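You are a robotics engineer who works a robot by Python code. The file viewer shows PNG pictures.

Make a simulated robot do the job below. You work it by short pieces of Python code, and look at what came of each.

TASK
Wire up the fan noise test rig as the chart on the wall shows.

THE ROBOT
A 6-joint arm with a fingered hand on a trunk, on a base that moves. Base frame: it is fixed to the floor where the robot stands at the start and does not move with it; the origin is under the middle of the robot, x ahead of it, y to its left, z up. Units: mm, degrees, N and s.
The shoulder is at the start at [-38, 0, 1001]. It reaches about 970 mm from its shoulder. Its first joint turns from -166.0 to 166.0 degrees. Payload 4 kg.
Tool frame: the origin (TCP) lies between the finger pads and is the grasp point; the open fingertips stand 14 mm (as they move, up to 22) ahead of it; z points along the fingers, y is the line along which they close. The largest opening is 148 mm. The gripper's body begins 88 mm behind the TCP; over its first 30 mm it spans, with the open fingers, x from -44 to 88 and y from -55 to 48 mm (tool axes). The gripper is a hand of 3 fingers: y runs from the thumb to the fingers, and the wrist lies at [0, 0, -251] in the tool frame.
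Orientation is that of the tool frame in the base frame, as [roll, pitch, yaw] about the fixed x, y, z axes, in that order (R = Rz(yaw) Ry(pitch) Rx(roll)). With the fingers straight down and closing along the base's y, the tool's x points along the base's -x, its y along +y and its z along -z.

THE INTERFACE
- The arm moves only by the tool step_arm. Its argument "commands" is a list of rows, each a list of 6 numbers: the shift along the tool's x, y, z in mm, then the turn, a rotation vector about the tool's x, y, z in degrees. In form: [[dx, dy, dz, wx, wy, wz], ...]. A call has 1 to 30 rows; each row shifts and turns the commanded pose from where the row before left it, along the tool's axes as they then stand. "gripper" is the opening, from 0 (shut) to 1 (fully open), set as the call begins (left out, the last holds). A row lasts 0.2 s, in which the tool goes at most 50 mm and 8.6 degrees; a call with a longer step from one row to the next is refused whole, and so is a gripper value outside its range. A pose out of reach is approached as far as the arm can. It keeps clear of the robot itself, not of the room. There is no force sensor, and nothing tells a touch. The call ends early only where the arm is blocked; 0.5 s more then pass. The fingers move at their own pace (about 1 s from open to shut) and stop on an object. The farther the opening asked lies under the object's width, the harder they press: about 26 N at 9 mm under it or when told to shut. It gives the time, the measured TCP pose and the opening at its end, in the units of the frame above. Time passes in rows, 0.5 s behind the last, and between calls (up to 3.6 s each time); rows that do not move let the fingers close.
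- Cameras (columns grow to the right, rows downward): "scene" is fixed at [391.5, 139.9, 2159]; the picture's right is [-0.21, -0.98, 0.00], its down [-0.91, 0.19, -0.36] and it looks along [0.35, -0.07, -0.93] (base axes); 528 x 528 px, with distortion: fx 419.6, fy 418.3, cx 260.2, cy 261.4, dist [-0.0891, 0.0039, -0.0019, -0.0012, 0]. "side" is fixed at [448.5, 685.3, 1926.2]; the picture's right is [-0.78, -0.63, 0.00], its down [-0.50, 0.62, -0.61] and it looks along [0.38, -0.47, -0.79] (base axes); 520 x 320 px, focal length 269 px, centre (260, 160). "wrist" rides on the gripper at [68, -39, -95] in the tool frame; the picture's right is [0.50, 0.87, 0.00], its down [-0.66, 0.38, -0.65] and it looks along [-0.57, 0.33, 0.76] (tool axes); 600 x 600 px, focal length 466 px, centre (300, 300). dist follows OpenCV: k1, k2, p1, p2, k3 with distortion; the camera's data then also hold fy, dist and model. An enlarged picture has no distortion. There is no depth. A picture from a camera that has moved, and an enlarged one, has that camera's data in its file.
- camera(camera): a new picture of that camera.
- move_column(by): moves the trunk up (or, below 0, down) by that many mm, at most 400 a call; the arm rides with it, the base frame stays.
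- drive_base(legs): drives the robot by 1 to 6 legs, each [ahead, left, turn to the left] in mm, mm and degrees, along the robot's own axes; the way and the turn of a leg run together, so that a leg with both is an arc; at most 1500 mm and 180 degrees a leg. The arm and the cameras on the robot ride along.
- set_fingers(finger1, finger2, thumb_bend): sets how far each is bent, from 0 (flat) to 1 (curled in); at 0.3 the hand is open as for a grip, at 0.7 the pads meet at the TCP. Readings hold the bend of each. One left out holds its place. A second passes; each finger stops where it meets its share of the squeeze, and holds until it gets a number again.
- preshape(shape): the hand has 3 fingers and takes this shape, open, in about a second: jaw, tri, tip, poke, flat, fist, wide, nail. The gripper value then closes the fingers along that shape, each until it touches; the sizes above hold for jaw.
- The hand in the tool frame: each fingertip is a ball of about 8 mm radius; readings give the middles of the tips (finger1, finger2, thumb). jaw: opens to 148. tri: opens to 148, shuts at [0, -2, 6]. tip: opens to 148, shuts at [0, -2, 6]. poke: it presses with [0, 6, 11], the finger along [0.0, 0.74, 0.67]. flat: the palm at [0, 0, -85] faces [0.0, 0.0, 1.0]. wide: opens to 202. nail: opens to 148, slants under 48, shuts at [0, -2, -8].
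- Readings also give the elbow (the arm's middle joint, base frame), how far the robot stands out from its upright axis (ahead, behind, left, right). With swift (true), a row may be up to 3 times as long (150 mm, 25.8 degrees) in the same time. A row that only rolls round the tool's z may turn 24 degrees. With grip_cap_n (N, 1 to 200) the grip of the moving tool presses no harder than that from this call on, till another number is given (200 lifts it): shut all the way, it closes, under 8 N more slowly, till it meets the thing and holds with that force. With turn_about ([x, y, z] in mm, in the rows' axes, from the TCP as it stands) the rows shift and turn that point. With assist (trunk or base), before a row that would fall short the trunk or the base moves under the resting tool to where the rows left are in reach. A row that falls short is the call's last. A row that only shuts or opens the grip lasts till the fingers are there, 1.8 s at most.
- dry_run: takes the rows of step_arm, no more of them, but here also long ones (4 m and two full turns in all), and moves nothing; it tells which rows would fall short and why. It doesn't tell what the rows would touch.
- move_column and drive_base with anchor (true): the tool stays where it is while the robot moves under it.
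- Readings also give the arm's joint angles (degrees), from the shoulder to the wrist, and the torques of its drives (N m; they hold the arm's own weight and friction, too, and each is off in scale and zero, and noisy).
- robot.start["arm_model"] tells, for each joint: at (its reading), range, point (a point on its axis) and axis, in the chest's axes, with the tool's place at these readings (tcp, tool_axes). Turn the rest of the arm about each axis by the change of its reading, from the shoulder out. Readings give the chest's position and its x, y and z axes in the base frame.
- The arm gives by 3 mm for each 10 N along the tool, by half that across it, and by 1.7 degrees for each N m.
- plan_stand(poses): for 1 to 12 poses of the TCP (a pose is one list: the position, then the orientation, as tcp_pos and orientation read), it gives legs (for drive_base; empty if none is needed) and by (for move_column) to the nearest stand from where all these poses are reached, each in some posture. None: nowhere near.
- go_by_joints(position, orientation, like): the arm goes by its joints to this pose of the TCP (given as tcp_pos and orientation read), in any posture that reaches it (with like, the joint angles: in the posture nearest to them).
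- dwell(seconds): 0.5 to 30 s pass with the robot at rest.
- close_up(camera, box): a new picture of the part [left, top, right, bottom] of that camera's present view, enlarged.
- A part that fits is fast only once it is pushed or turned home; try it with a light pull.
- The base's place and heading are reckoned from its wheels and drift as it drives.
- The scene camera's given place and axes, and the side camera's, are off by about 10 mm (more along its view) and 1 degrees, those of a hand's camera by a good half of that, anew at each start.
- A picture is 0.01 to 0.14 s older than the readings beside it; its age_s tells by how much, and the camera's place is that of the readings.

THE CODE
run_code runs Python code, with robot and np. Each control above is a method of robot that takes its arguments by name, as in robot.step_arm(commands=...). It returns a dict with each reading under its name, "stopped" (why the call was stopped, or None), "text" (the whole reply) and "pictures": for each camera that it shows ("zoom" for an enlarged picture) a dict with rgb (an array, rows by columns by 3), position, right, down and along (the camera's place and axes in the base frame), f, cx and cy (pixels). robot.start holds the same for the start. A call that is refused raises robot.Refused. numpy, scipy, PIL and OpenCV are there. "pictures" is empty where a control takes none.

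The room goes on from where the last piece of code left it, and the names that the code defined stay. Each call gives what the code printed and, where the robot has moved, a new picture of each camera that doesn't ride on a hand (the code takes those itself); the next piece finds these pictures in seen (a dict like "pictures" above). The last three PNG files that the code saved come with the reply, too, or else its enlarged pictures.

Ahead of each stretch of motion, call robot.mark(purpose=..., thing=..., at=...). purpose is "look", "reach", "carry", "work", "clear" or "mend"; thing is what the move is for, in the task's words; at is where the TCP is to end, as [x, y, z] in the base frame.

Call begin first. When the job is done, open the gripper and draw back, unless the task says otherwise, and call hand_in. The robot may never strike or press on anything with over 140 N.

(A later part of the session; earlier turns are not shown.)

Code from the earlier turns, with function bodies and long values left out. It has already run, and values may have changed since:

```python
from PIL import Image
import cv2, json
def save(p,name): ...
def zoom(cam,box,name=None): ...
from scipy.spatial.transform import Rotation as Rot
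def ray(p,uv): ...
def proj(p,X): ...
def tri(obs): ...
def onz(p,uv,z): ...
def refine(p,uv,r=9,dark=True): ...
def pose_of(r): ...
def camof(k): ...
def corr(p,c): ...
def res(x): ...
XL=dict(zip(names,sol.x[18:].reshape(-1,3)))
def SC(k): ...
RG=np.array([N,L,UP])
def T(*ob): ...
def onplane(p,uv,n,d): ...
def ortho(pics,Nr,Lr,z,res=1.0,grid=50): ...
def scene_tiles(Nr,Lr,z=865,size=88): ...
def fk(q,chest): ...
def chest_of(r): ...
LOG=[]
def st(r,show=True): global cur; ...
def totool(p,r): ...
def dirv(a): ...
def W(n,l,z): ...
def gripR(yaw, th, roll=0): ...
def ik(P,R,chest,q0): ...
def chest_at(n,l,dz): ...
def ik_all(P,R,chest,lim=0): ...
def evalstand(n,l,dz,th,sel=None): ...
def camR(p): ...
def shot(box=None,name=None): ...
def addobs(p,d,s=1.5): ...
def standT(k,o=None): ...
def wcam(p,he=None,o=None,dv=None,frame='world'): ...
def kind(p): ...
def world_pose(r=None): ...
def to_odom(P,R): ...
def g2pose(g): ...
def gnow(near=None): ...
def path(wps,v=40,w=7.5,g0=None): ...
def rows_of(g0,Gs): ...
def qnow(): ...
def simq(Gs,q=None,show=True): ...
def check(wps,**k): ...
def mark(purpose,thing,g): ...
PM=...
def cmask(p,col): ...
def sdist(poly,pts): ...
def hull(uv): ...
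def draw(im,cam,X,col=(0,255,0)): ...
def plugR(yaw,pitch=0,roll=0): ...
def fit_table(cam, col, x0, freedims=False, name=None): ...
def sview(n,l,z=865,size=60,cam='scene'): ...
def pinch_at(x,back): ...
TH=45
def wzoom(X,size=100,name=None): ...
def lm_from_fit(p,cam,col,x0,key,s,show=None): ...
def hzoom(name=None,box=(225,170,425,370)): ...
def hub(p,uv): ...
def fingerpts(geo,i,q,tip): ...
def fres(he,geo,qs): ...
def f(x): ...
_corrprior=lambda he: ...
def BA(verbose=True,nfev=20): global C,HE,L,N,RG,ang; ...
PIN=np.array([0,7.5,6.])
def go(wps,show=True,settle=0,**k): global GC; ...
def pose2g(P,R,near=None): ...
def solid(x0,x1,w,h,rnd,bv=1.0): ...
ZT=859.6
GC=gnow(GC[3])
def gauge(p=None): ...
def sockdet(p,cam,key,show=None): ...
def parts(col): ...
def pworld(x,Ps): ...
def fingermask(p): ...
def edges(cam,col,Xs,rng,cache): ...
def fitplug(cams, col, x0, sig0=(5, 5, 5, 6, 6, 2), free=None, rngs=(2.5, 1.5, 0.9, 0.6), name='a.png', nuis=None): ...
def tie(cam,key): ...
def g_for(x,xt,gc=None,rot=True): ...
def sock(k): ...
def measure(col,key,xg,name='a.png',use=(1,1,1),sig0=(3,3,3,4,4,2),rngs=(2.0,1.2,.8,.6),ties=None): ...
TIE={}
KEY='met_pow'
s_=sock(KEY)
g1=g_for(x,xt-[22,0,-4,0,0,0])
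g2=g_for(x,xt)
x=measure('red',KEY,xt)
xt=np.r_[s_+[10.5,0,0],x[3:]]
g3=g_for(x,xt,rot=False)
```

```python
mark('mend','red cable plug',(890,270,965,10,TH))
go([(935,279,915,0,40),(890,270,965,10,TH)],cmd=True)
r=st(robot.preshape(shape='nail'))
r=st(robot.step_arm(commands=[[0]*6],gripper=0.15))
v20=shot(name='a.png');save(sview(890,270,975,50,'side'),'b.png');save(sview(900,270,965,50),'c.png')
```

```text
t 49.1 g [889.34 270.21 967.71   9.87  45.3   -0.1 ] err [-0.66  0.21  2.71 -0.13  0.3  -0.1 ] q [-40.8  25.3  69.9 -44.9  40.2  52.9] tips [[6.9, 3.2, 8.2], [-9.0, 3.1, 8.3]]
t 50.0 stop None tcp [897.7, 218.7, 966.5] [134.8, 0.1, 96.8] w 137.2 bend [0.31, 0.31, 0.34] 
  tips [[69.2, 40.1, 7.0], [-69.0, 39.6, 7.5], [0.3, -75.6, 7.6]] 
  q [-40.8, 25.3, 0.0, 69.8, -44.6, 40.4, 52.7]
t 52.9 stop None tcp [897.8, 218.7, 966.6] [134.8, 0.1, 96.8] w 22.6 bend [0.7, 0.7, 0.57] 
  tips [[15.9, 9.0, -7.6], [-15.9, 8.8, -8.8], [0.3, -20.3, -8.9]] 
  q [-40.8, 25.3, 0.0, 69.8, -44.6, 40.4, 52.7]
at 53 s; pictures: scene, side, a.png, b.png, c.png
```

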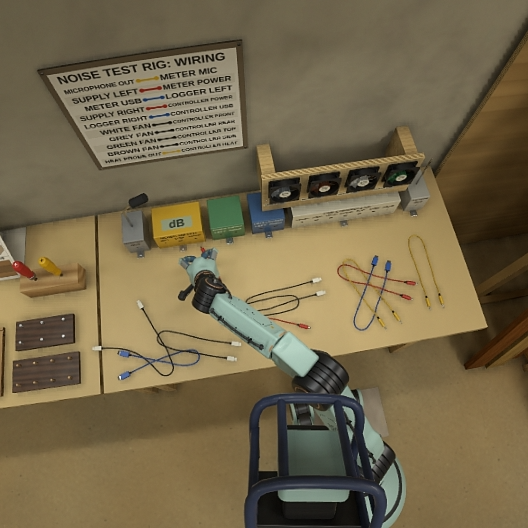

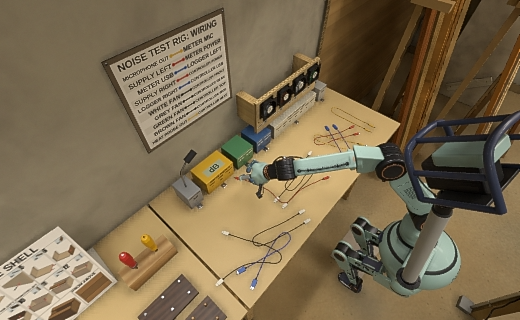

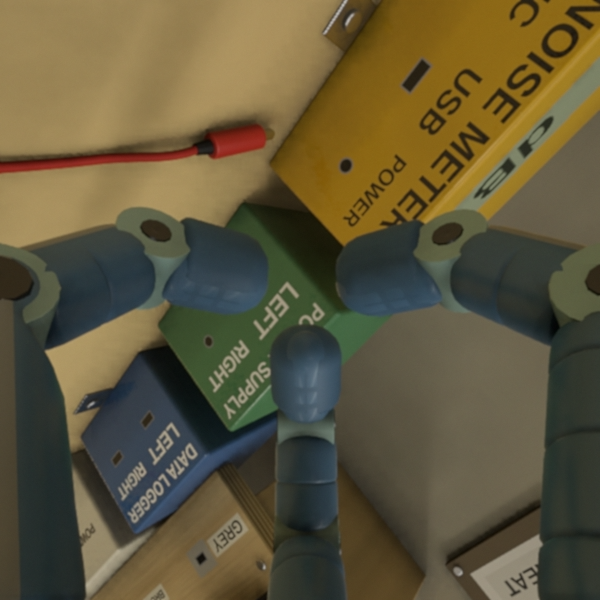

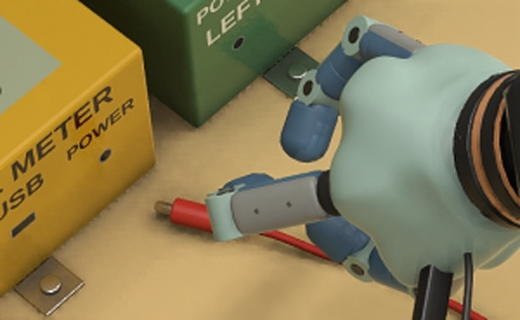

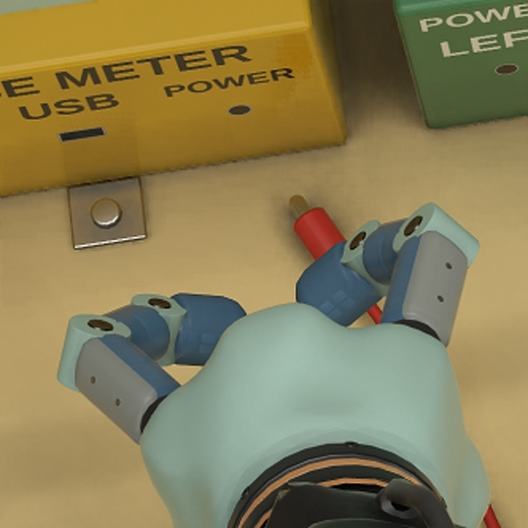

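```python
r=st(robot.step_arm(commands=[[0]*6],gripper=0.18))
r=st(robot.set_fingers(thumb_bend=1.0))
r=st(robot.dwell(seconds=0.5))
v21=shot(name='a.png')
p=wzoom(W(945,255,866),120);x,im=fit_table(wcam(p),'red',(948,252,20),False,'b.png');print(x)
xs,im=fit_table(sview(948,252,866,40),'red',x,False,'c.png');print(xs)
```

```text
t 53.4 stop None tcp [897.8, 218.7, 966.6] [134.8, 0.1, 96.8] w 25.5 bend [0.69, 0.69, 0.56] 
  tips [[18.1, 9.6, -8.5], [-17.6, 9.4, -8.0], [0.7, -21.4, -7.9]] 
  q [-40.8, 25.3, 0.0, 69.8, -44.6, 40.4, 52.7]
t 54.6 stop None tcp [897.8, 218.7, 966.6] [134.8, 0.1, 96.8] w 7.6 bend [0.68, 0.68, 0.92] 
  tips [[17.8, 10.5, -8.4], [-17.6, 11.2, -7.8], [0.7, 8.8, -21.8]] 
  q [-40.8, 25.3, 0.0, 69.8, -44.6, 40.4, 52.7]
t 55.1 stop None tcp [897.8, 218.7, 966.6] [134.8, 0.1, 96.8] w 19.5 bend [0.68, 0.68, 0.96] 
  tips [[17.8, 10.5, -8.4], [-17.6, 11.2, -7.8], [0.4, 22.3, -36.1]] 
  q [-40.8, 25.3, 0.0, 69.8, -44.6, 40.4, 52.7]
[947.76 258.31  25.58]
[946.15 258.3   25.61]
at 55 s; pictures: scene, side, a.png, b.png, c.png
```

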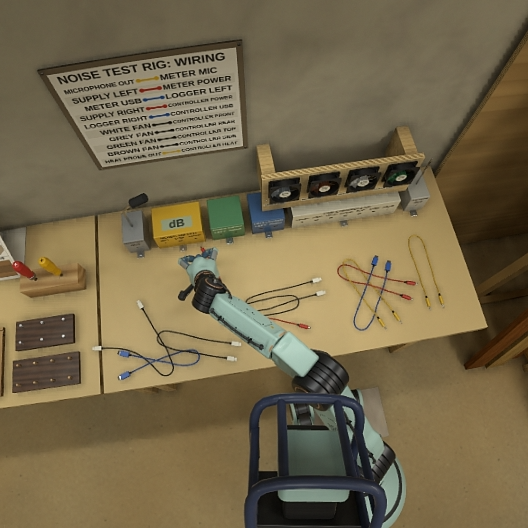

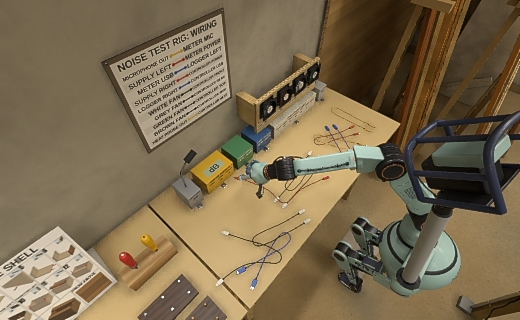

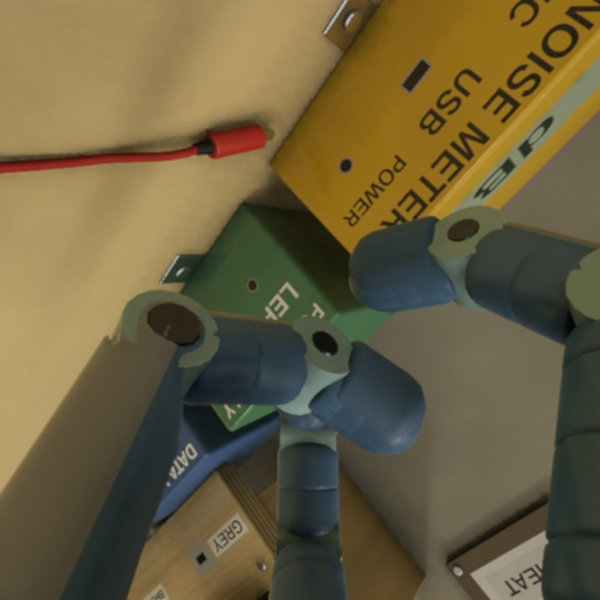

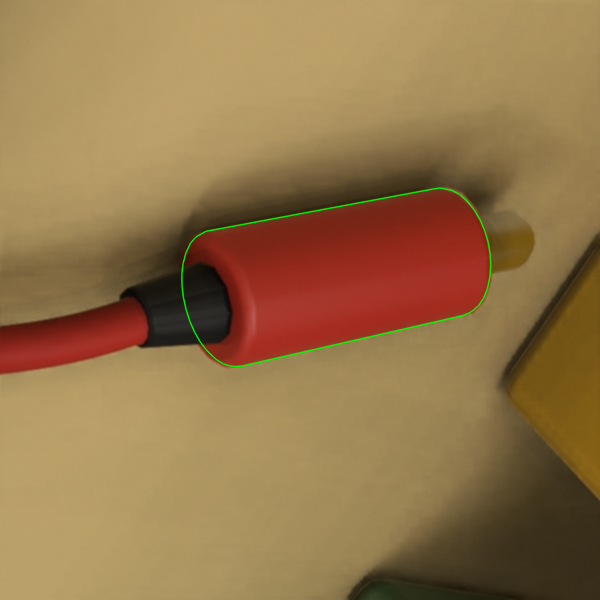

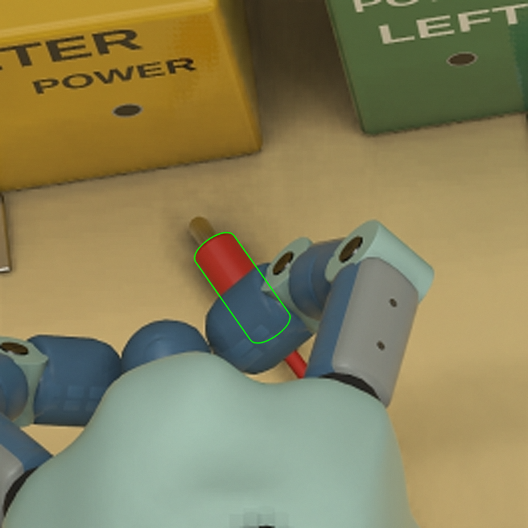

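```python
def repin(new):
    global PIN,GC
    P,R=g2pose(GC);PIN=np.array(new,float);GC=pose2g(P,R,GC[3])
repin([0,7.5,-8])
def tipx(col,c):   # body centre (n,l,yaw) on the table -> pose of the tip's end
    m=PM[col];d=m['b'][0]/2+m['t'][0];return np.array([c[0]+d*np.cos(np.radians(c[2])),c[1]+d*np.sin(np.radians(c[2])),ZT+m['b'][2]/2,c[2],0,0])
def ctrx(col,x):
    m=PM[col];d=m['b'][0]/2+m['t'][0];return np.array([x[0]-d*np.cos(np.radians(x[3])),x[1]-d*np.sin(np.radians(x[3])),x[3]])
def hoverfix(col,c,name='a.png',use_scene=True,sig=(.7,.7,.15,2,.7,.7)):
    global GC
    cams=[sview(c[0],c[1],866,40)] if use_scene else []
    p=wzoom(W(c[0],c[1],866),170);cams.append(wcam(p))
    x,sdv,nn=fitplug(cams,col,tipx(col,c),sig0=sig,nuis=[0]*(len(cams)-1)+[1.0],name=name)
    g=gnow(GC[3]);g[:3]+=RG@nn[-1];print('plug',ctrx(col,x),x[2]-ZT,x[4:],'shift',RG@nn[-1],'true-cmd',g-GC)
    GC[:3]=g[:3];return ctrx(col,x)
pl=np.array([946.3,258.3,25.6]);THN=35
go([(*pinch_at(pl,22),915,pl[2],THN),(*pinch_at(pl,12),ZT+26,pl[2],THN)],cmd=True,v=30)
pl=hoverfix('red',pl);print(cur['fingertips'])
```

```text
t 56.8 g [936.1  252.31 888.56  25.57  35.2    0.1 ] err [ 0.62 -0.8   2.96 -0.03  0.2   0.1 ] q [-30.4  37.3  56.  -11.6  40.4   8.2] tips [[17.8, 10.5, -8.4], [-17.6, 11.2, -7.8]]
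plug [945.86 258.31  25.46] 5.9536369164421785 [-0.05 -0.03] shift [-1.46 -0.27 -0.52] true-cmd [-0.84 -1.07  2.44 -0.03  0.2   0.1 ]
[[17.8, 10.5, -8.4], [-17.6, 11.2, -7.8], [0.1, 28.5, -39.9]]
at 57 s; pictures: scene, side, a.png
```

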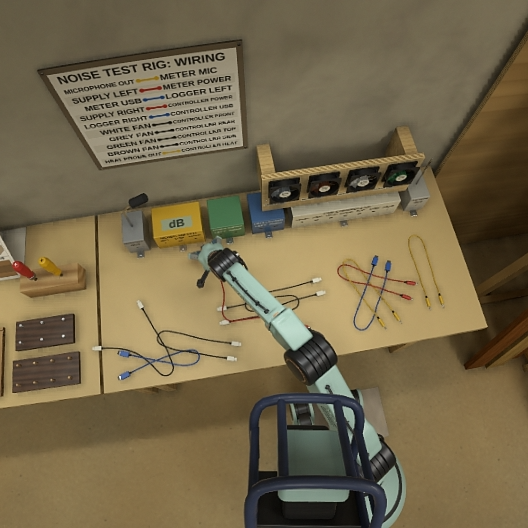

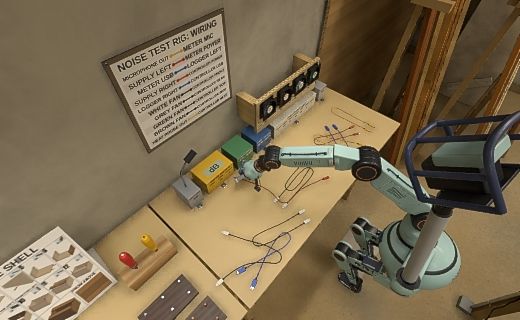

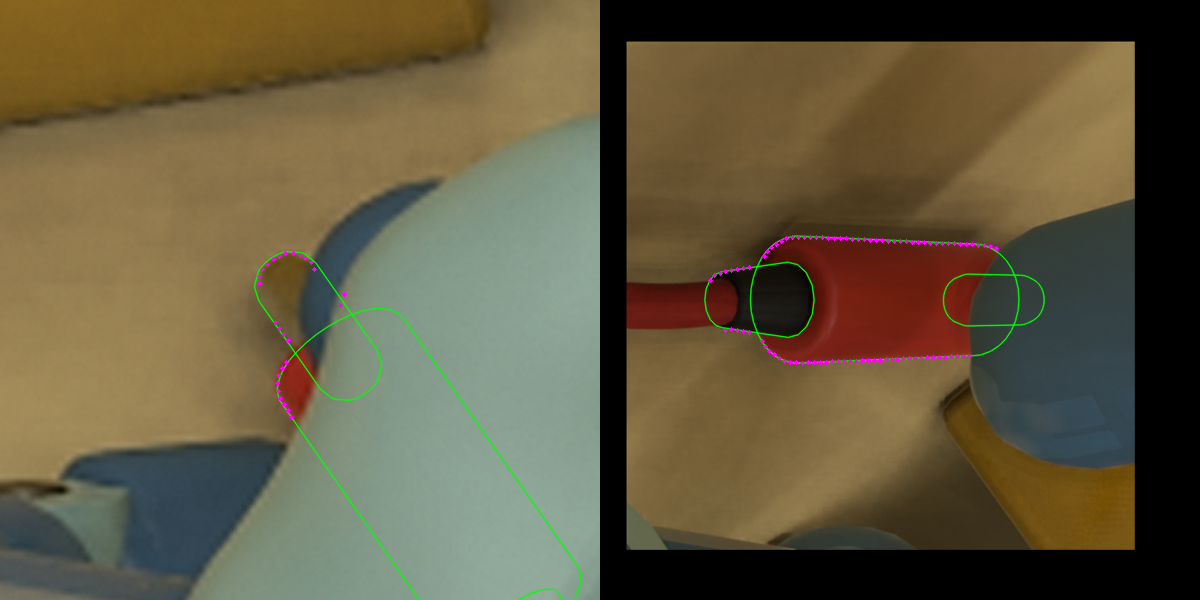

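```python
pp=pinch_at(pl,6.5)
t0_=np.array(cur['fingertips'])[:2]
def moved(): return np.abs(np.array(cur['fingertips'])[:2]-t0_).max()>0
go([(*pp,ZT+10.5,pl[2],THN)],cmd=True,v=10)
for i in range(4):
    if moved(): break
    go([(GC[0],GC[1],GC[2]-1.2,GC[3],THN)],cmd=True)
print(GC[2]-ZT,cur['fingertips'])
v22=shot([200,170,460,430],'a.png')
```

```text
t 57.7 g [942.25 257.15 869.76  25.57  35.2    0.1 ] err [ 2.26  1.63 -0.34  0.11  0.2   0.1 ] q [-30.3  39.6  54.8 -11.8  39.4   8.4] tips [[17.8, 10.5, -8.4], [-17.6, 11.2, -7.8]]
t 58.4 g [941.26 254.99 869.06  25.57  35.2    0.1 ] err [ 1.27 -0.52  0.16  0.11  0.2   0.1 ] q [-30.3  39.6  54.9 -11.8  39.2   8.4] tips [[17.8, 10.5, -8.4], [-17.6, 11.2, -7.8]]
t 59.1 g [941.53 257.51 868.16  25.57  35.2    0.1 ] err [1.54 2.   0.46 0.11 0.2  0.1 ] q [-30.3  39.6  55.  -11.8  39.1   8.4] tips [[17.8, 10.5, -8.4], [-17.6, 11.2, -7.8]]
t 59.7 g [941.43 257.41 867.86  25.57  35.2    0.1 ] err [1.45 1.89 1.36 0.11 0.2  0.1 ] q [-30.3  39.6  55.1 -11.8  39.    8.5] tips [[17.8, 10.5, -8.4], [-17.6, 11.2, -7.8]]
t 60.5 g [941.34 255.09 867.96  25.57  35.3    0.1 ] err [ 1.35 -0.43  2.66  0.11  0.3   0.1 ] q [-30.2  39.5  55.3 -11.9  38.8   8.5] tips [[18.0, 12.4, -8.2], [-17.7, 11.5, -8.3]]
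5.699999999999818 [[18.0, 12.4, -8.2], [-17.7, 11.5, -8.3], [0.5, 27.4, -39.5]]
at 61 s; pictures: scene, side, a.png
```

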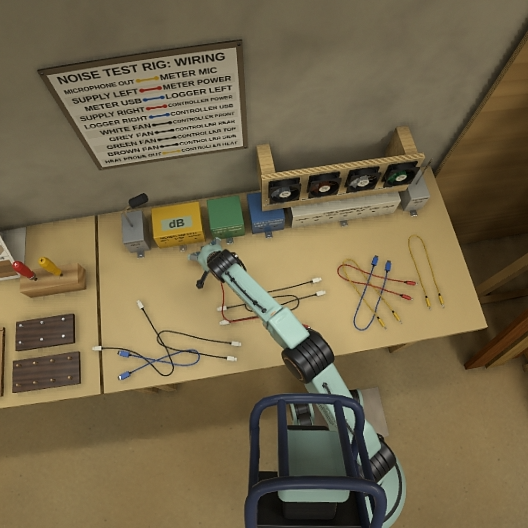

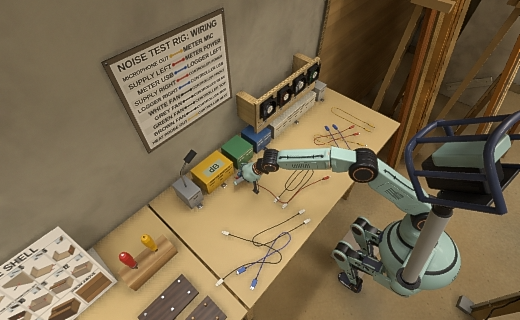

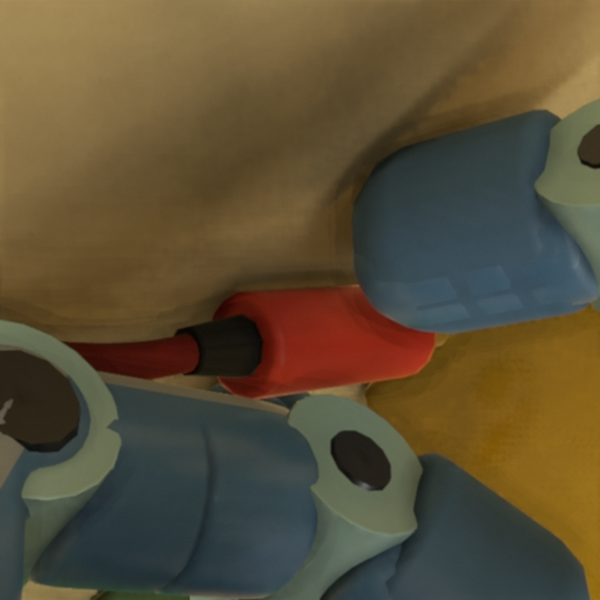

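```python
go([(GC[0]-.4,GC[1]-.2,ZT+9.6,GC[3],THN)],cmd=True,grip_cap_n=16)
r=st(robot.set_fingers(finger1=0.8,finger2=0.8));print(gnow(),cur['joint torques'])
v23=shot([200,170,460,430],'a.png')
mark('carry','red cable plug',(950,278,903,0,THN))
go([(GC[0],GC[1],ZT+28,GC[3],THN)],cmd=True,v=6)
v24=shot([200,170,460,430],'b.png');print(cur['bend'])
```

```text
t 61.3 g [940.35 255.15 868.16  25.57  35.2    0.1 ] err [ 0.77 -0.17 -1.04  0.11  0.2   0.1 ] q [-30.3  39.4  55.2 -11.8  39.1   8.4] tips [[17.1, 11.8, -7.5], [-18.0, 10.7, -8.0]]
t 62.6 stop None tcp [955.0, 203.0, 864.3] [144.4, 0.0, 112.6] w 31.4 bend [0.71, 0.71, 1.0] 
  tips [[12.2, 6.6, -2.8], [-12.0, 6.3, -2.5], [0.0, 26.9, -42.5]] 
  q [-30.3, 39.0, 0.0, 55.3, -11.8, 39.1, 8.5]
[938.8  256.56 875.17  25.67  35.6    0.  ] [-0.23, -17.21, 0.47, -3.44, 0.1, 0.13, 0.12]
t 63.7 g [940.95 255.18 886.06  25.67  35.2    0.1 ] err [ 1.36 -0.14 -1.54  0.21  0.2   0.1 ] q [-30.4  38.7  53.6 -11.4  41.4   8. ] tips [[10.5, 5.1, 0.4], [-11.2, 4.6, 0.1]]
[0.7, 0.7, 1.0]
at 64 s; pictures: scene, side, a.png, b.png
```

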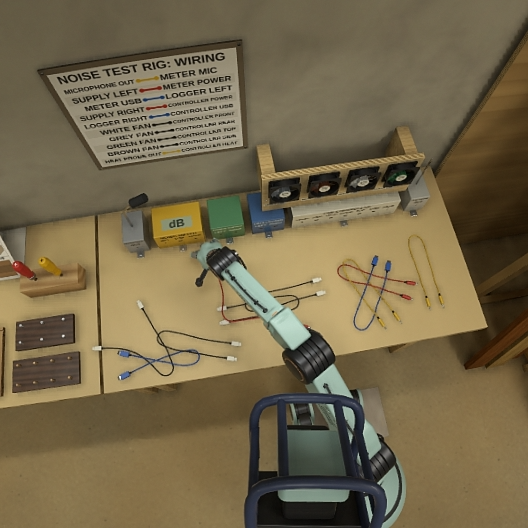

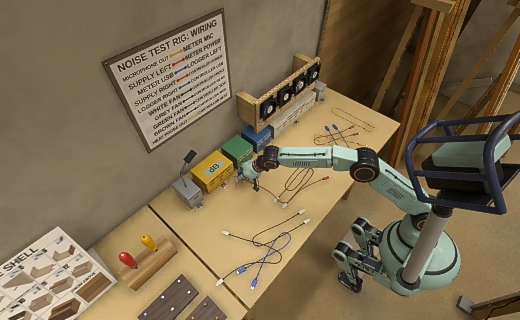

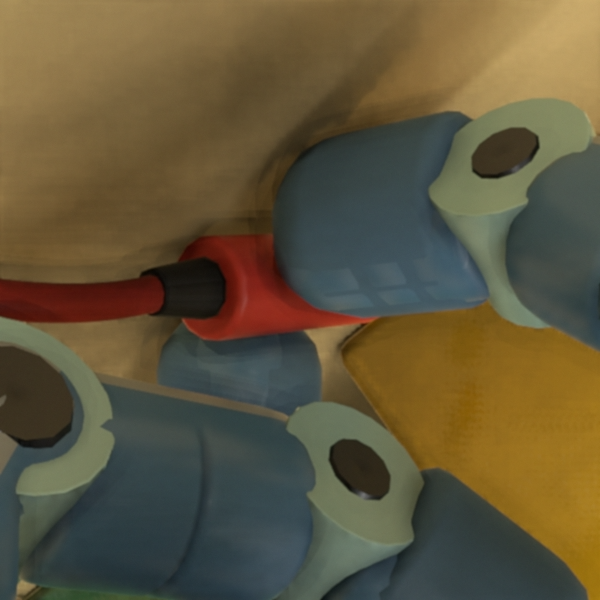

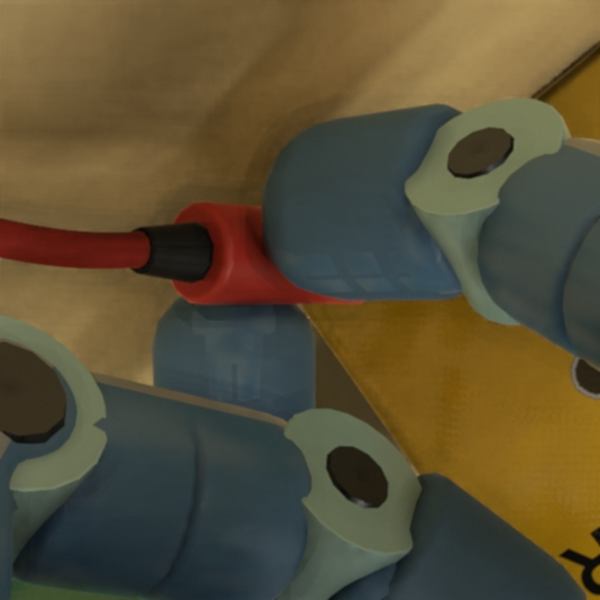

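```python
def tipsw():
    P,R=world_pose();return (np.array(cur['fingertips'])[:2]@R.T+P)@RG.T
def inhand(col,back,pitch=4,p=None,name='a.png',fixed=(),dz=-4):
    m=PM[col];g=gnow(GC[3]);tw=tipsw();mid=tw.mean(0);d=m['b'][0]/2+back+m['t'][0];R=Rot.from_euler('ZY',[g[3],-pitch],degrees=True).as_matrix()
    x0=np.r_[mid+[0,0,dz]+R[:,0]*d,g[3],pitch,0]
    p=p or hzoom();cams=[sview(*x0[:3],40 if c=='scene' else 36,c) for c in fixed]+[wcam(p)]
    # weak priors, the tips' middle fixes the lateral place
    Ps=parts(col);best=x0
    for it in range(2):
        x,sdv,nn=fitplug(cams,col,best,sig0=(2,2,3,2,6,2),nuis=[0]*len(fixed)+[1.0 if fixed else 0.01],name=name,rngs=(2.5,1.5,.9,.6) if it==0 else (1.,.6))
        Rp=RG@plugR(*x[3:]);loc=Rp.T@(mid+RG@nn[-1]-x[:3])
        if fixed: break
        cp=RG@cams[-1]['position'];rear=x[:3]-Rp[:,0]*(m['b'][0]+m['t'][0]);rv=rear-cp;best=x.copy();best[:3]+=rv*loc[1]/(rv@Rp[:,1])
    print('tip',x[:3],'ypr',x[3:],'pinch in plug frame (along from rear, left, up)',loc+[m['b'][0]+m['t'][0],0,0],'half gap',np.linalg.norm(tw[0]-tw[1])/2)
    x[:3]+=GC[:3]-g[:3]-RG@nn[-1] if not fixed else 0
    return x
x=inhand('red',6.5,8,v24)
x=inhand('red',6.5,x[4],v24,'b.png',fixed=('scene','side'))
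```

```text
tip [968.29 268.65 875.09] ypr [27.42  6.83  0.19] pinch in plug frame (along from rear, left, up) [10.13  0.24  5.99] half gap 10.853916343882483
tip [969.94 268.66 874.96] ypr [25.9   5.54  0.06] pinch in plug frame (along from rear, left, up) [9.72 0.63 6.38] half gap 10.853916343882483
at 64 s; pictures: a.png, b.png
```

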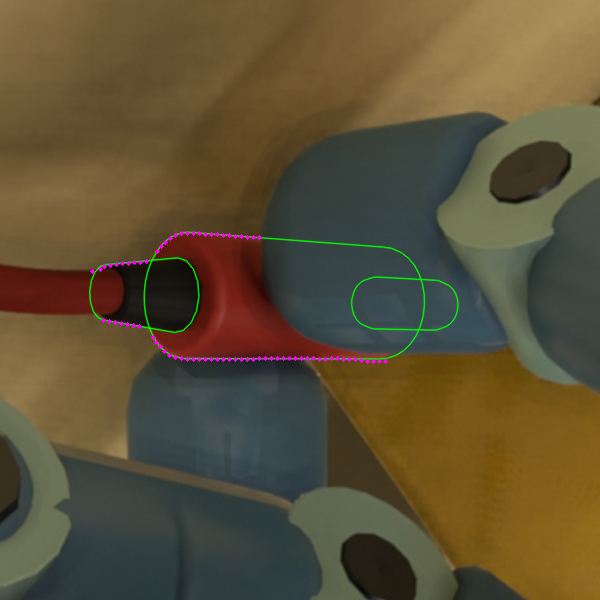

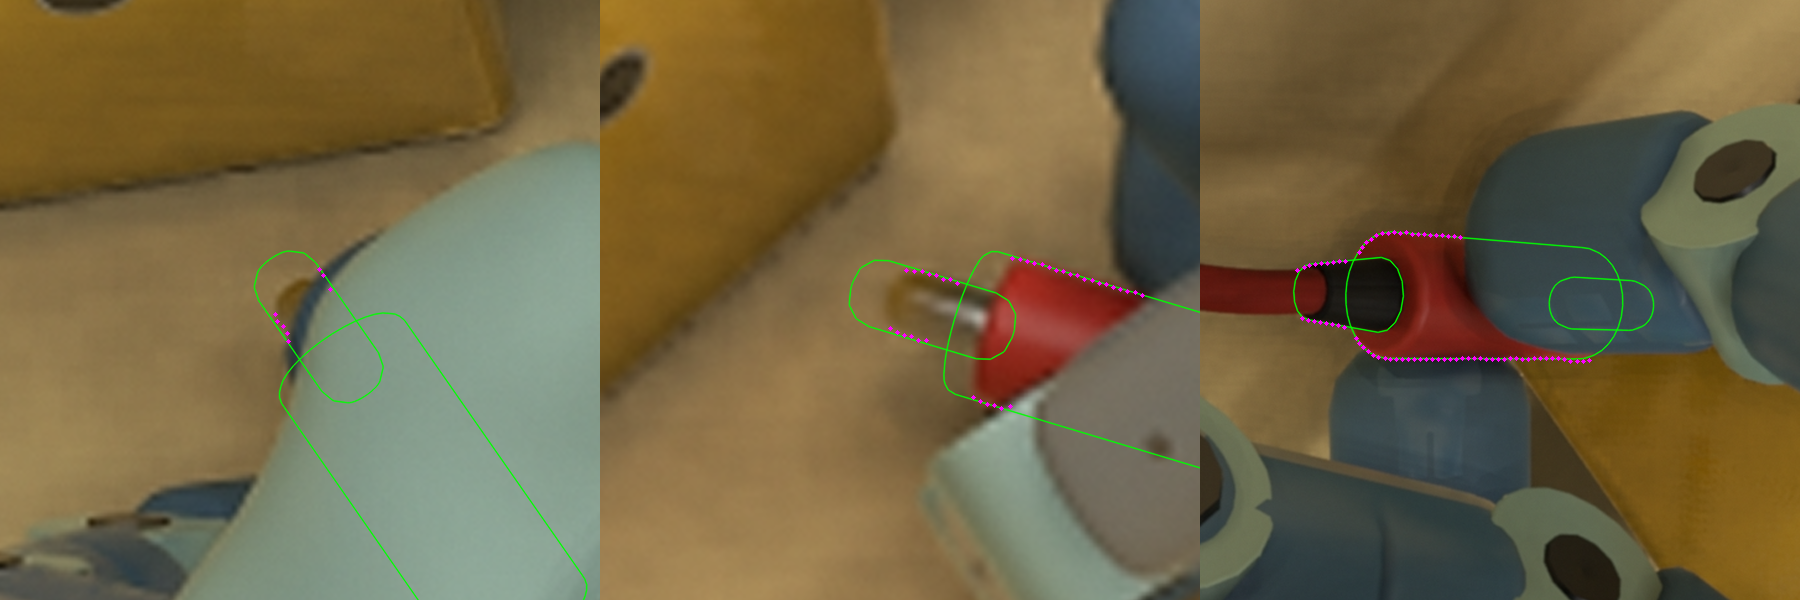

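```python
mark('mend','red cable plug',(940,258,868,20,50))
go([(GC[0],GC[1],GC[2]-4,GC[3],THN)],cmd=True)
r=st(robot.set_fingers(finger1=0.625,finger2=0.625))
repin([0,7.5,6]);print(GC)
TH=48
go([(*pinch_at(pl,16),ZT+28,pl[2],TH)],cmd=True,v=15,w=5)
xs,im=fit_table(sview(946,258,866,40),'red',pl,False,'b.png');print(xs)
p=wzoom(W(*pl[:2],866),170);xw,im=fit_table(wcam(p),'red',xs,False,'c.png');print(xw)
```

```text
t 64.4 g [942.21 256.05 882.16  25.67  35.2    0.1 ] err [ 2.62  0.73 -1.44  0.21  0.2   0.1 ] q [-30.4  38.8  54.  -11.5  40.8   8.1] tips [[11.6, 5.5, 1.3], [-10.7, 3.8, 1.4]]
t 65.7 stop None tcp [958.3, 202.3, 871.3] [144.8, -0.1, 112.6] w 38.6 bend [0.63, 0.62, 1.0] 
  tips [[19.2, 10.7, 5.5], [-19.8, 10.7, 5.5], [-0.6, 26.7, -43.0]] 
  q [-30.4, 38.8, 0.0, 54.0, -11.5, 40.8, 8.1]
[946.84 258.77 872.13  25.46  35.     0.  ]
t 66.7 g [932.91 253.34 887.41  25.17  48.3    0.3 ] err [ 1.5   1.9  -0.19 -0.29  0.3   0.3 ] q [-30.7  29.1  76.4 -28.8  16.3  25.9] tips [[20.8, 12.5, 5.1], [-19.2, 12.4, 5.9]]
[945.85 258.26  24.05]
[945.68 259.5   22.92]
at 67 s; pictures: scene, side, b.png, c.png
```

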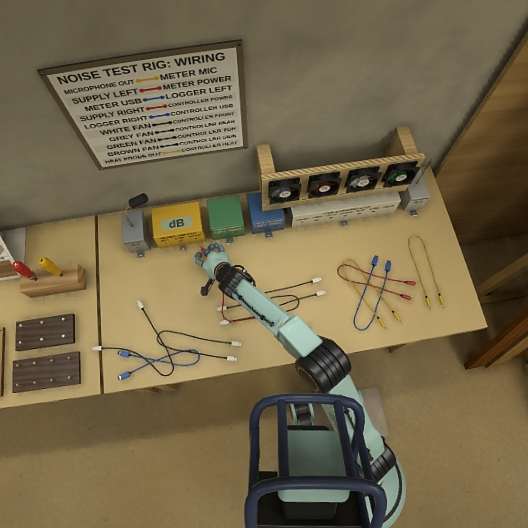

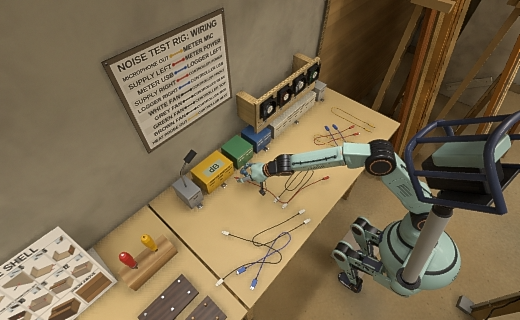

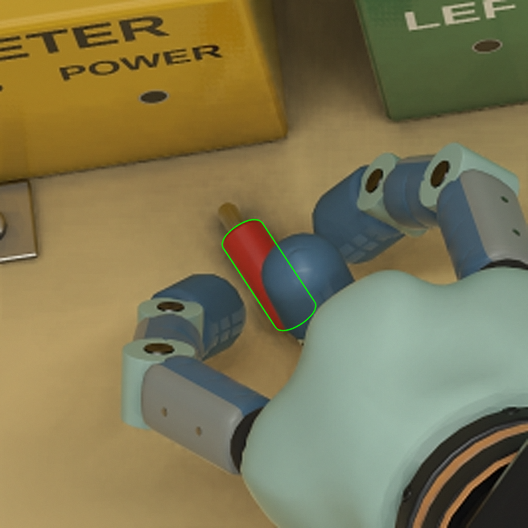

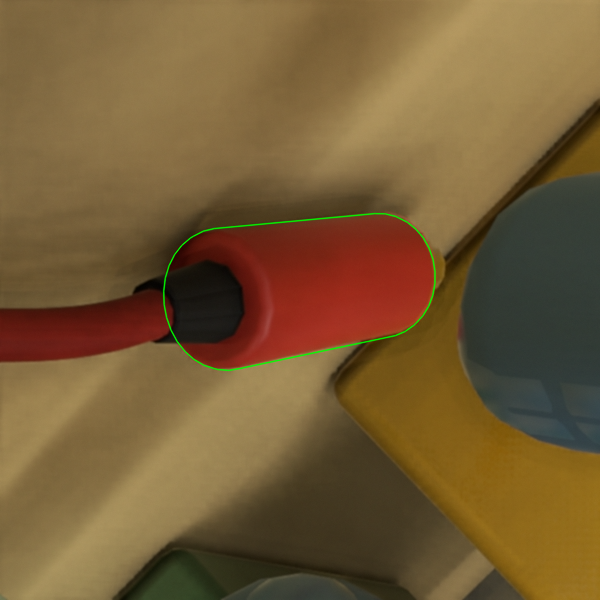

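```python
def grasp(col,pl,back,zc=10.2,cap=14,th=None,close=0.7,lift=22):
    th=th or TH;pp=pinch_at(pl,back)
    go([(*pp,ZT+zc,pl[2],th)],cmd=True,v=9,grip_cap_n=cap)
    r=st(robot.set_fingers(finger1=close,finger2=close),False);print('closed',r['bend'],r['fingertips'][:2],gnow(GC[3])-GC)
pl=hoverfix('red',xs)
mark('reach','red cable plug',(*pinch_at(pl,7),ZT+10,pl[2],TH))
grasp('red',pl,7.0)
mark('carry','red cable plug',(940,278,905,0,TH))
go([(GC[0],GC[1],ZT+22,GC[3],TH),(925,277,905,3,TH-5)],cmd=True,v=10,w=5,settle=1)
x=inhand('red',6,0,None,'b.png',fixed=('scene','side'))
```

```text
plug [945.69 258.18  23.93] 5.954560685339629 [0.28 0.01] shift [-1.4  -1.17  0.59] true-cmd [ 0.09  0.74  0.4  -0.29  0.3   0.3 ]
t 67.5 g [940.84 256.44 869.29  23.67  48.2    0.3 ] err [ 1.56  1.1  -0.51 -0.26  0.2   0.3 ] q [-30.9  31.7  74.8 -34.1  16.2  32.3] tips [[20.8, 12.5, 5.1], [-19.2, 12.4, 5.9]]
closed [0.65, 0.66, 1.0] [[12.5, 6.6, 9.5], [-11.5, 7.4, 9.4]] [ 0.61 -0.15  1.62 -0.26  0.4   0.2 ]
t 70.7 g [926.03 277.   903.81   2.77  42.9    0.1 ] err [ 1.03 -0.   -1.19 -0.23 -0.1   0.1 ] q [-39.8  36.6  58.7 -45.5  44.7  58.1] tips [[11.9, 6.5, 8.9], [-10.8, 3.0, 8.5]]
tip [952.51 276.74 893.97] ypr [-0.3  -1.58  0.14] pinch in plug frame (along from rear, left, up) [9.41 0.   5.11] half gap 11.48586087326499
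at 71 s; pictures: scene, side, a.png, b.png
```

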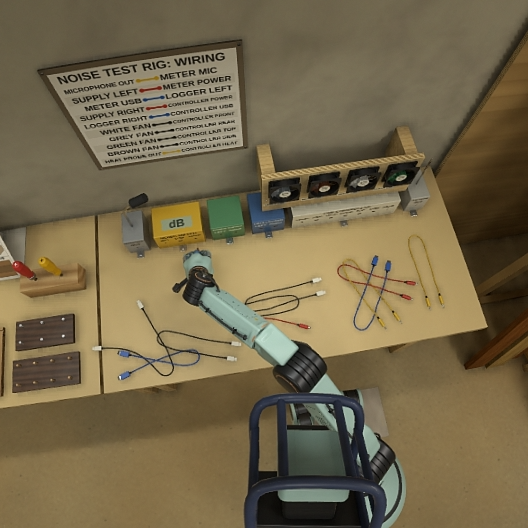

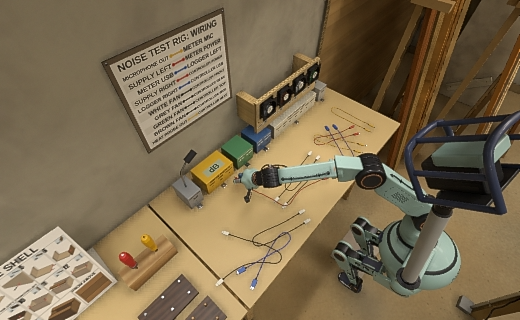

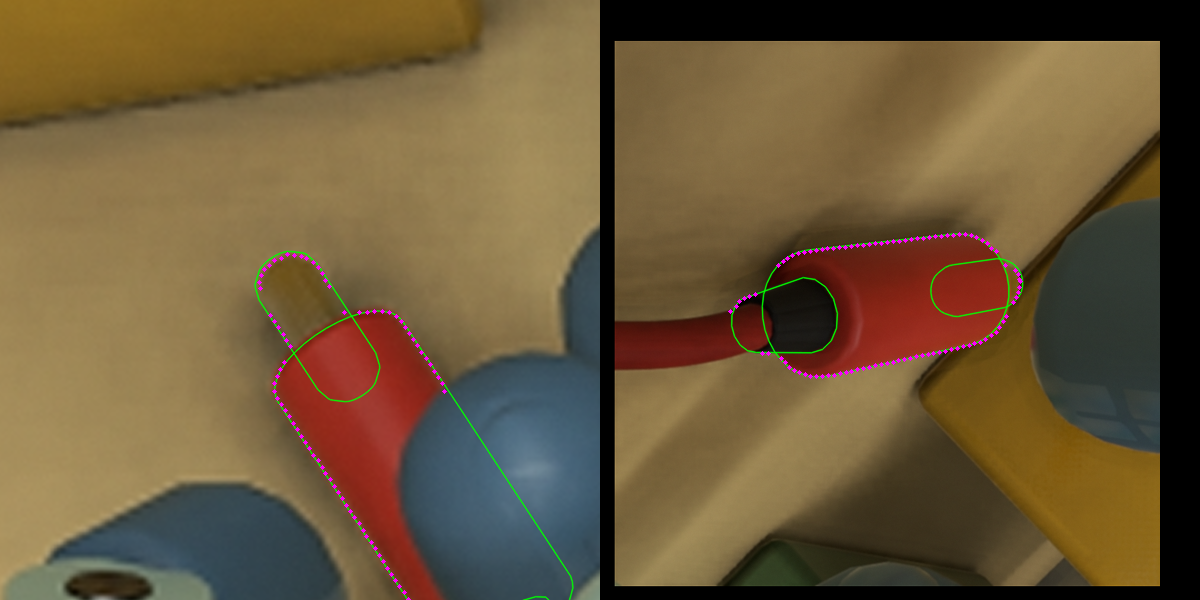

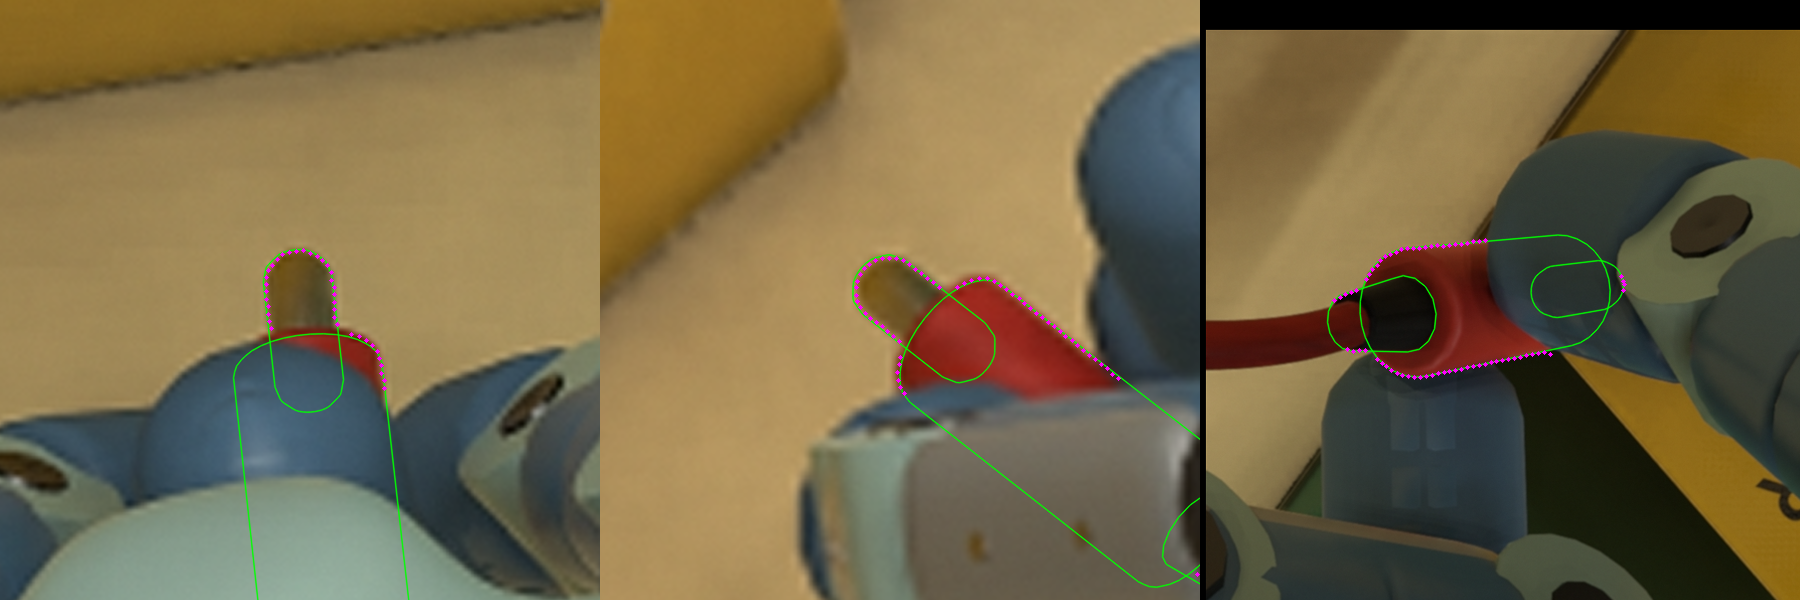

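```python
PM['red']['t']=(9.1,5.5,5.5)
x=measure('red',KEY,x,name=None)
s_=sock(KEY);xt=np.r_[s_-[3,0,0],0,0,x[5]]
go([g_for(x,xt-[12,0,0,0,0,0]),g_for(x,xt)],cmd=True,v=12,settle=1)
x=measure('red',KEY,xt,ties=True)
ref=hzoom(box=(240,215,340,315))
```

```text
scene tie [0.28 0.21] 15.0
side tie [0.37 0.27] 16.2
plug-socket [-31.77  -1.68  -5.65] ypr [-0.21 -1.43  0.15] sd [0.16 0.09 0.27 0.33 0.4  1.93] wrist shift [-0.71 -0.47 -0.18]
t 71.7 g [953.74 278.93 909.89   3.07  44.6    0.2 ] err [ 0.24  0.35 -0.06 -0.14  0.17  0.28] q [-38.5  40.8  50.4 -43.4  45.6  53.7] tips [[11.9, 6.5, 8.9], [-10.8, 3.0, 8.5]]
plug-socket [-3.04  0.48  0.66] ypr [-0.12 -0.2   0.28] sd [0.18 0.12 0.27 0.5  0.55 1.93] wrist shift [-0.02 -0.16  0.04]
at 74 s; pictures: scene, side, a.png
```

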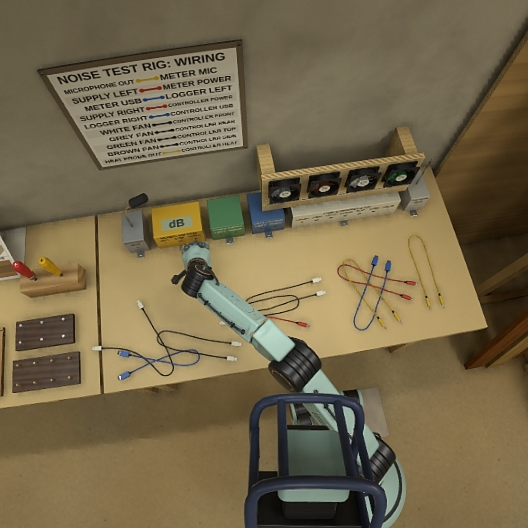

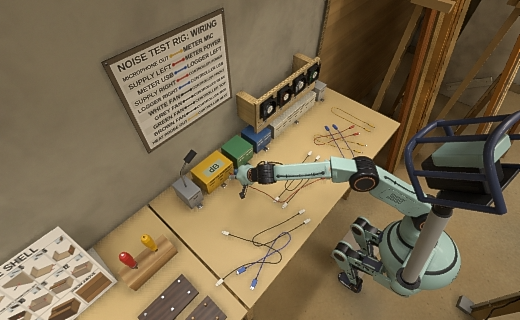

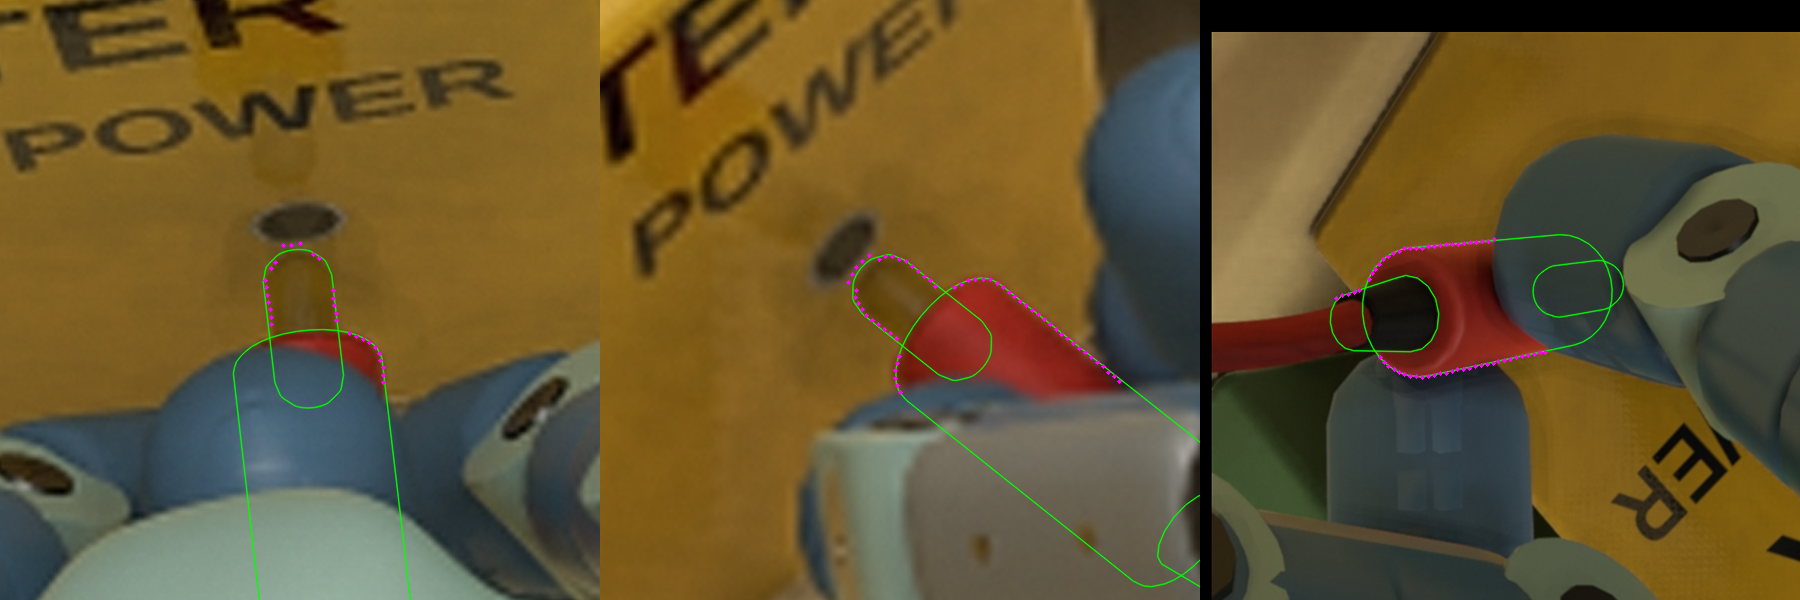

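```python
def track(ref,box=(240,215,340,315)):
    p=hzoom(box=box);a=cv2.cvtColor(ref['rgb'],cv2.COLOR_RGB2LAB)[...,1].astype(np.float32);b=cv2.cvtColor(p['rgb'],cv2.COLOR_RGB2LAB)[...,1].astype(np.float32)
    e=cv2.Canny(cv2.GaussianBlur(ref['rgb'],(0,0),1.5),12,25)>0;im=p['rgb'].copy();im[e]=(0,255,0);return p,im
mark('work','red cable plug into METER POWER',g_for(x,np.r_[s_+[9,0,0],x[3:]],rot=False))
go([g_for(x,np.r_[s_+[2,0,0],x[3:]],rot=False)],cmd=True,v=3,settle=1)
x=measure('red',KEY,np.r_[s_+[2,0,0],x[3:]],ties=True)
p,im=track(ref);Image.fromarray(im).save('b.png')
```

```text
t 75.1 g [960.29 278.18 908.99   3.07  44.6    0.3 ] err [ 1.75  0.08 -0.3  -0.14  0.17  0.38] q [-38.1  41.7  48.7 -42.7  45.9  52.6] tips [[11.9, 6.5, 8.9], [-12.1, 2.5, 9.4]]
plug-socket [1.39 0.09 0.51] ypr [0.63 3.29 0.06] sd [0.18 0.09 0.28 0.38 0.41 1.92] wrist shift [-0.8  -0.46  0.09]
at 78 s; pictures: scene, side, a.png, b.png
```

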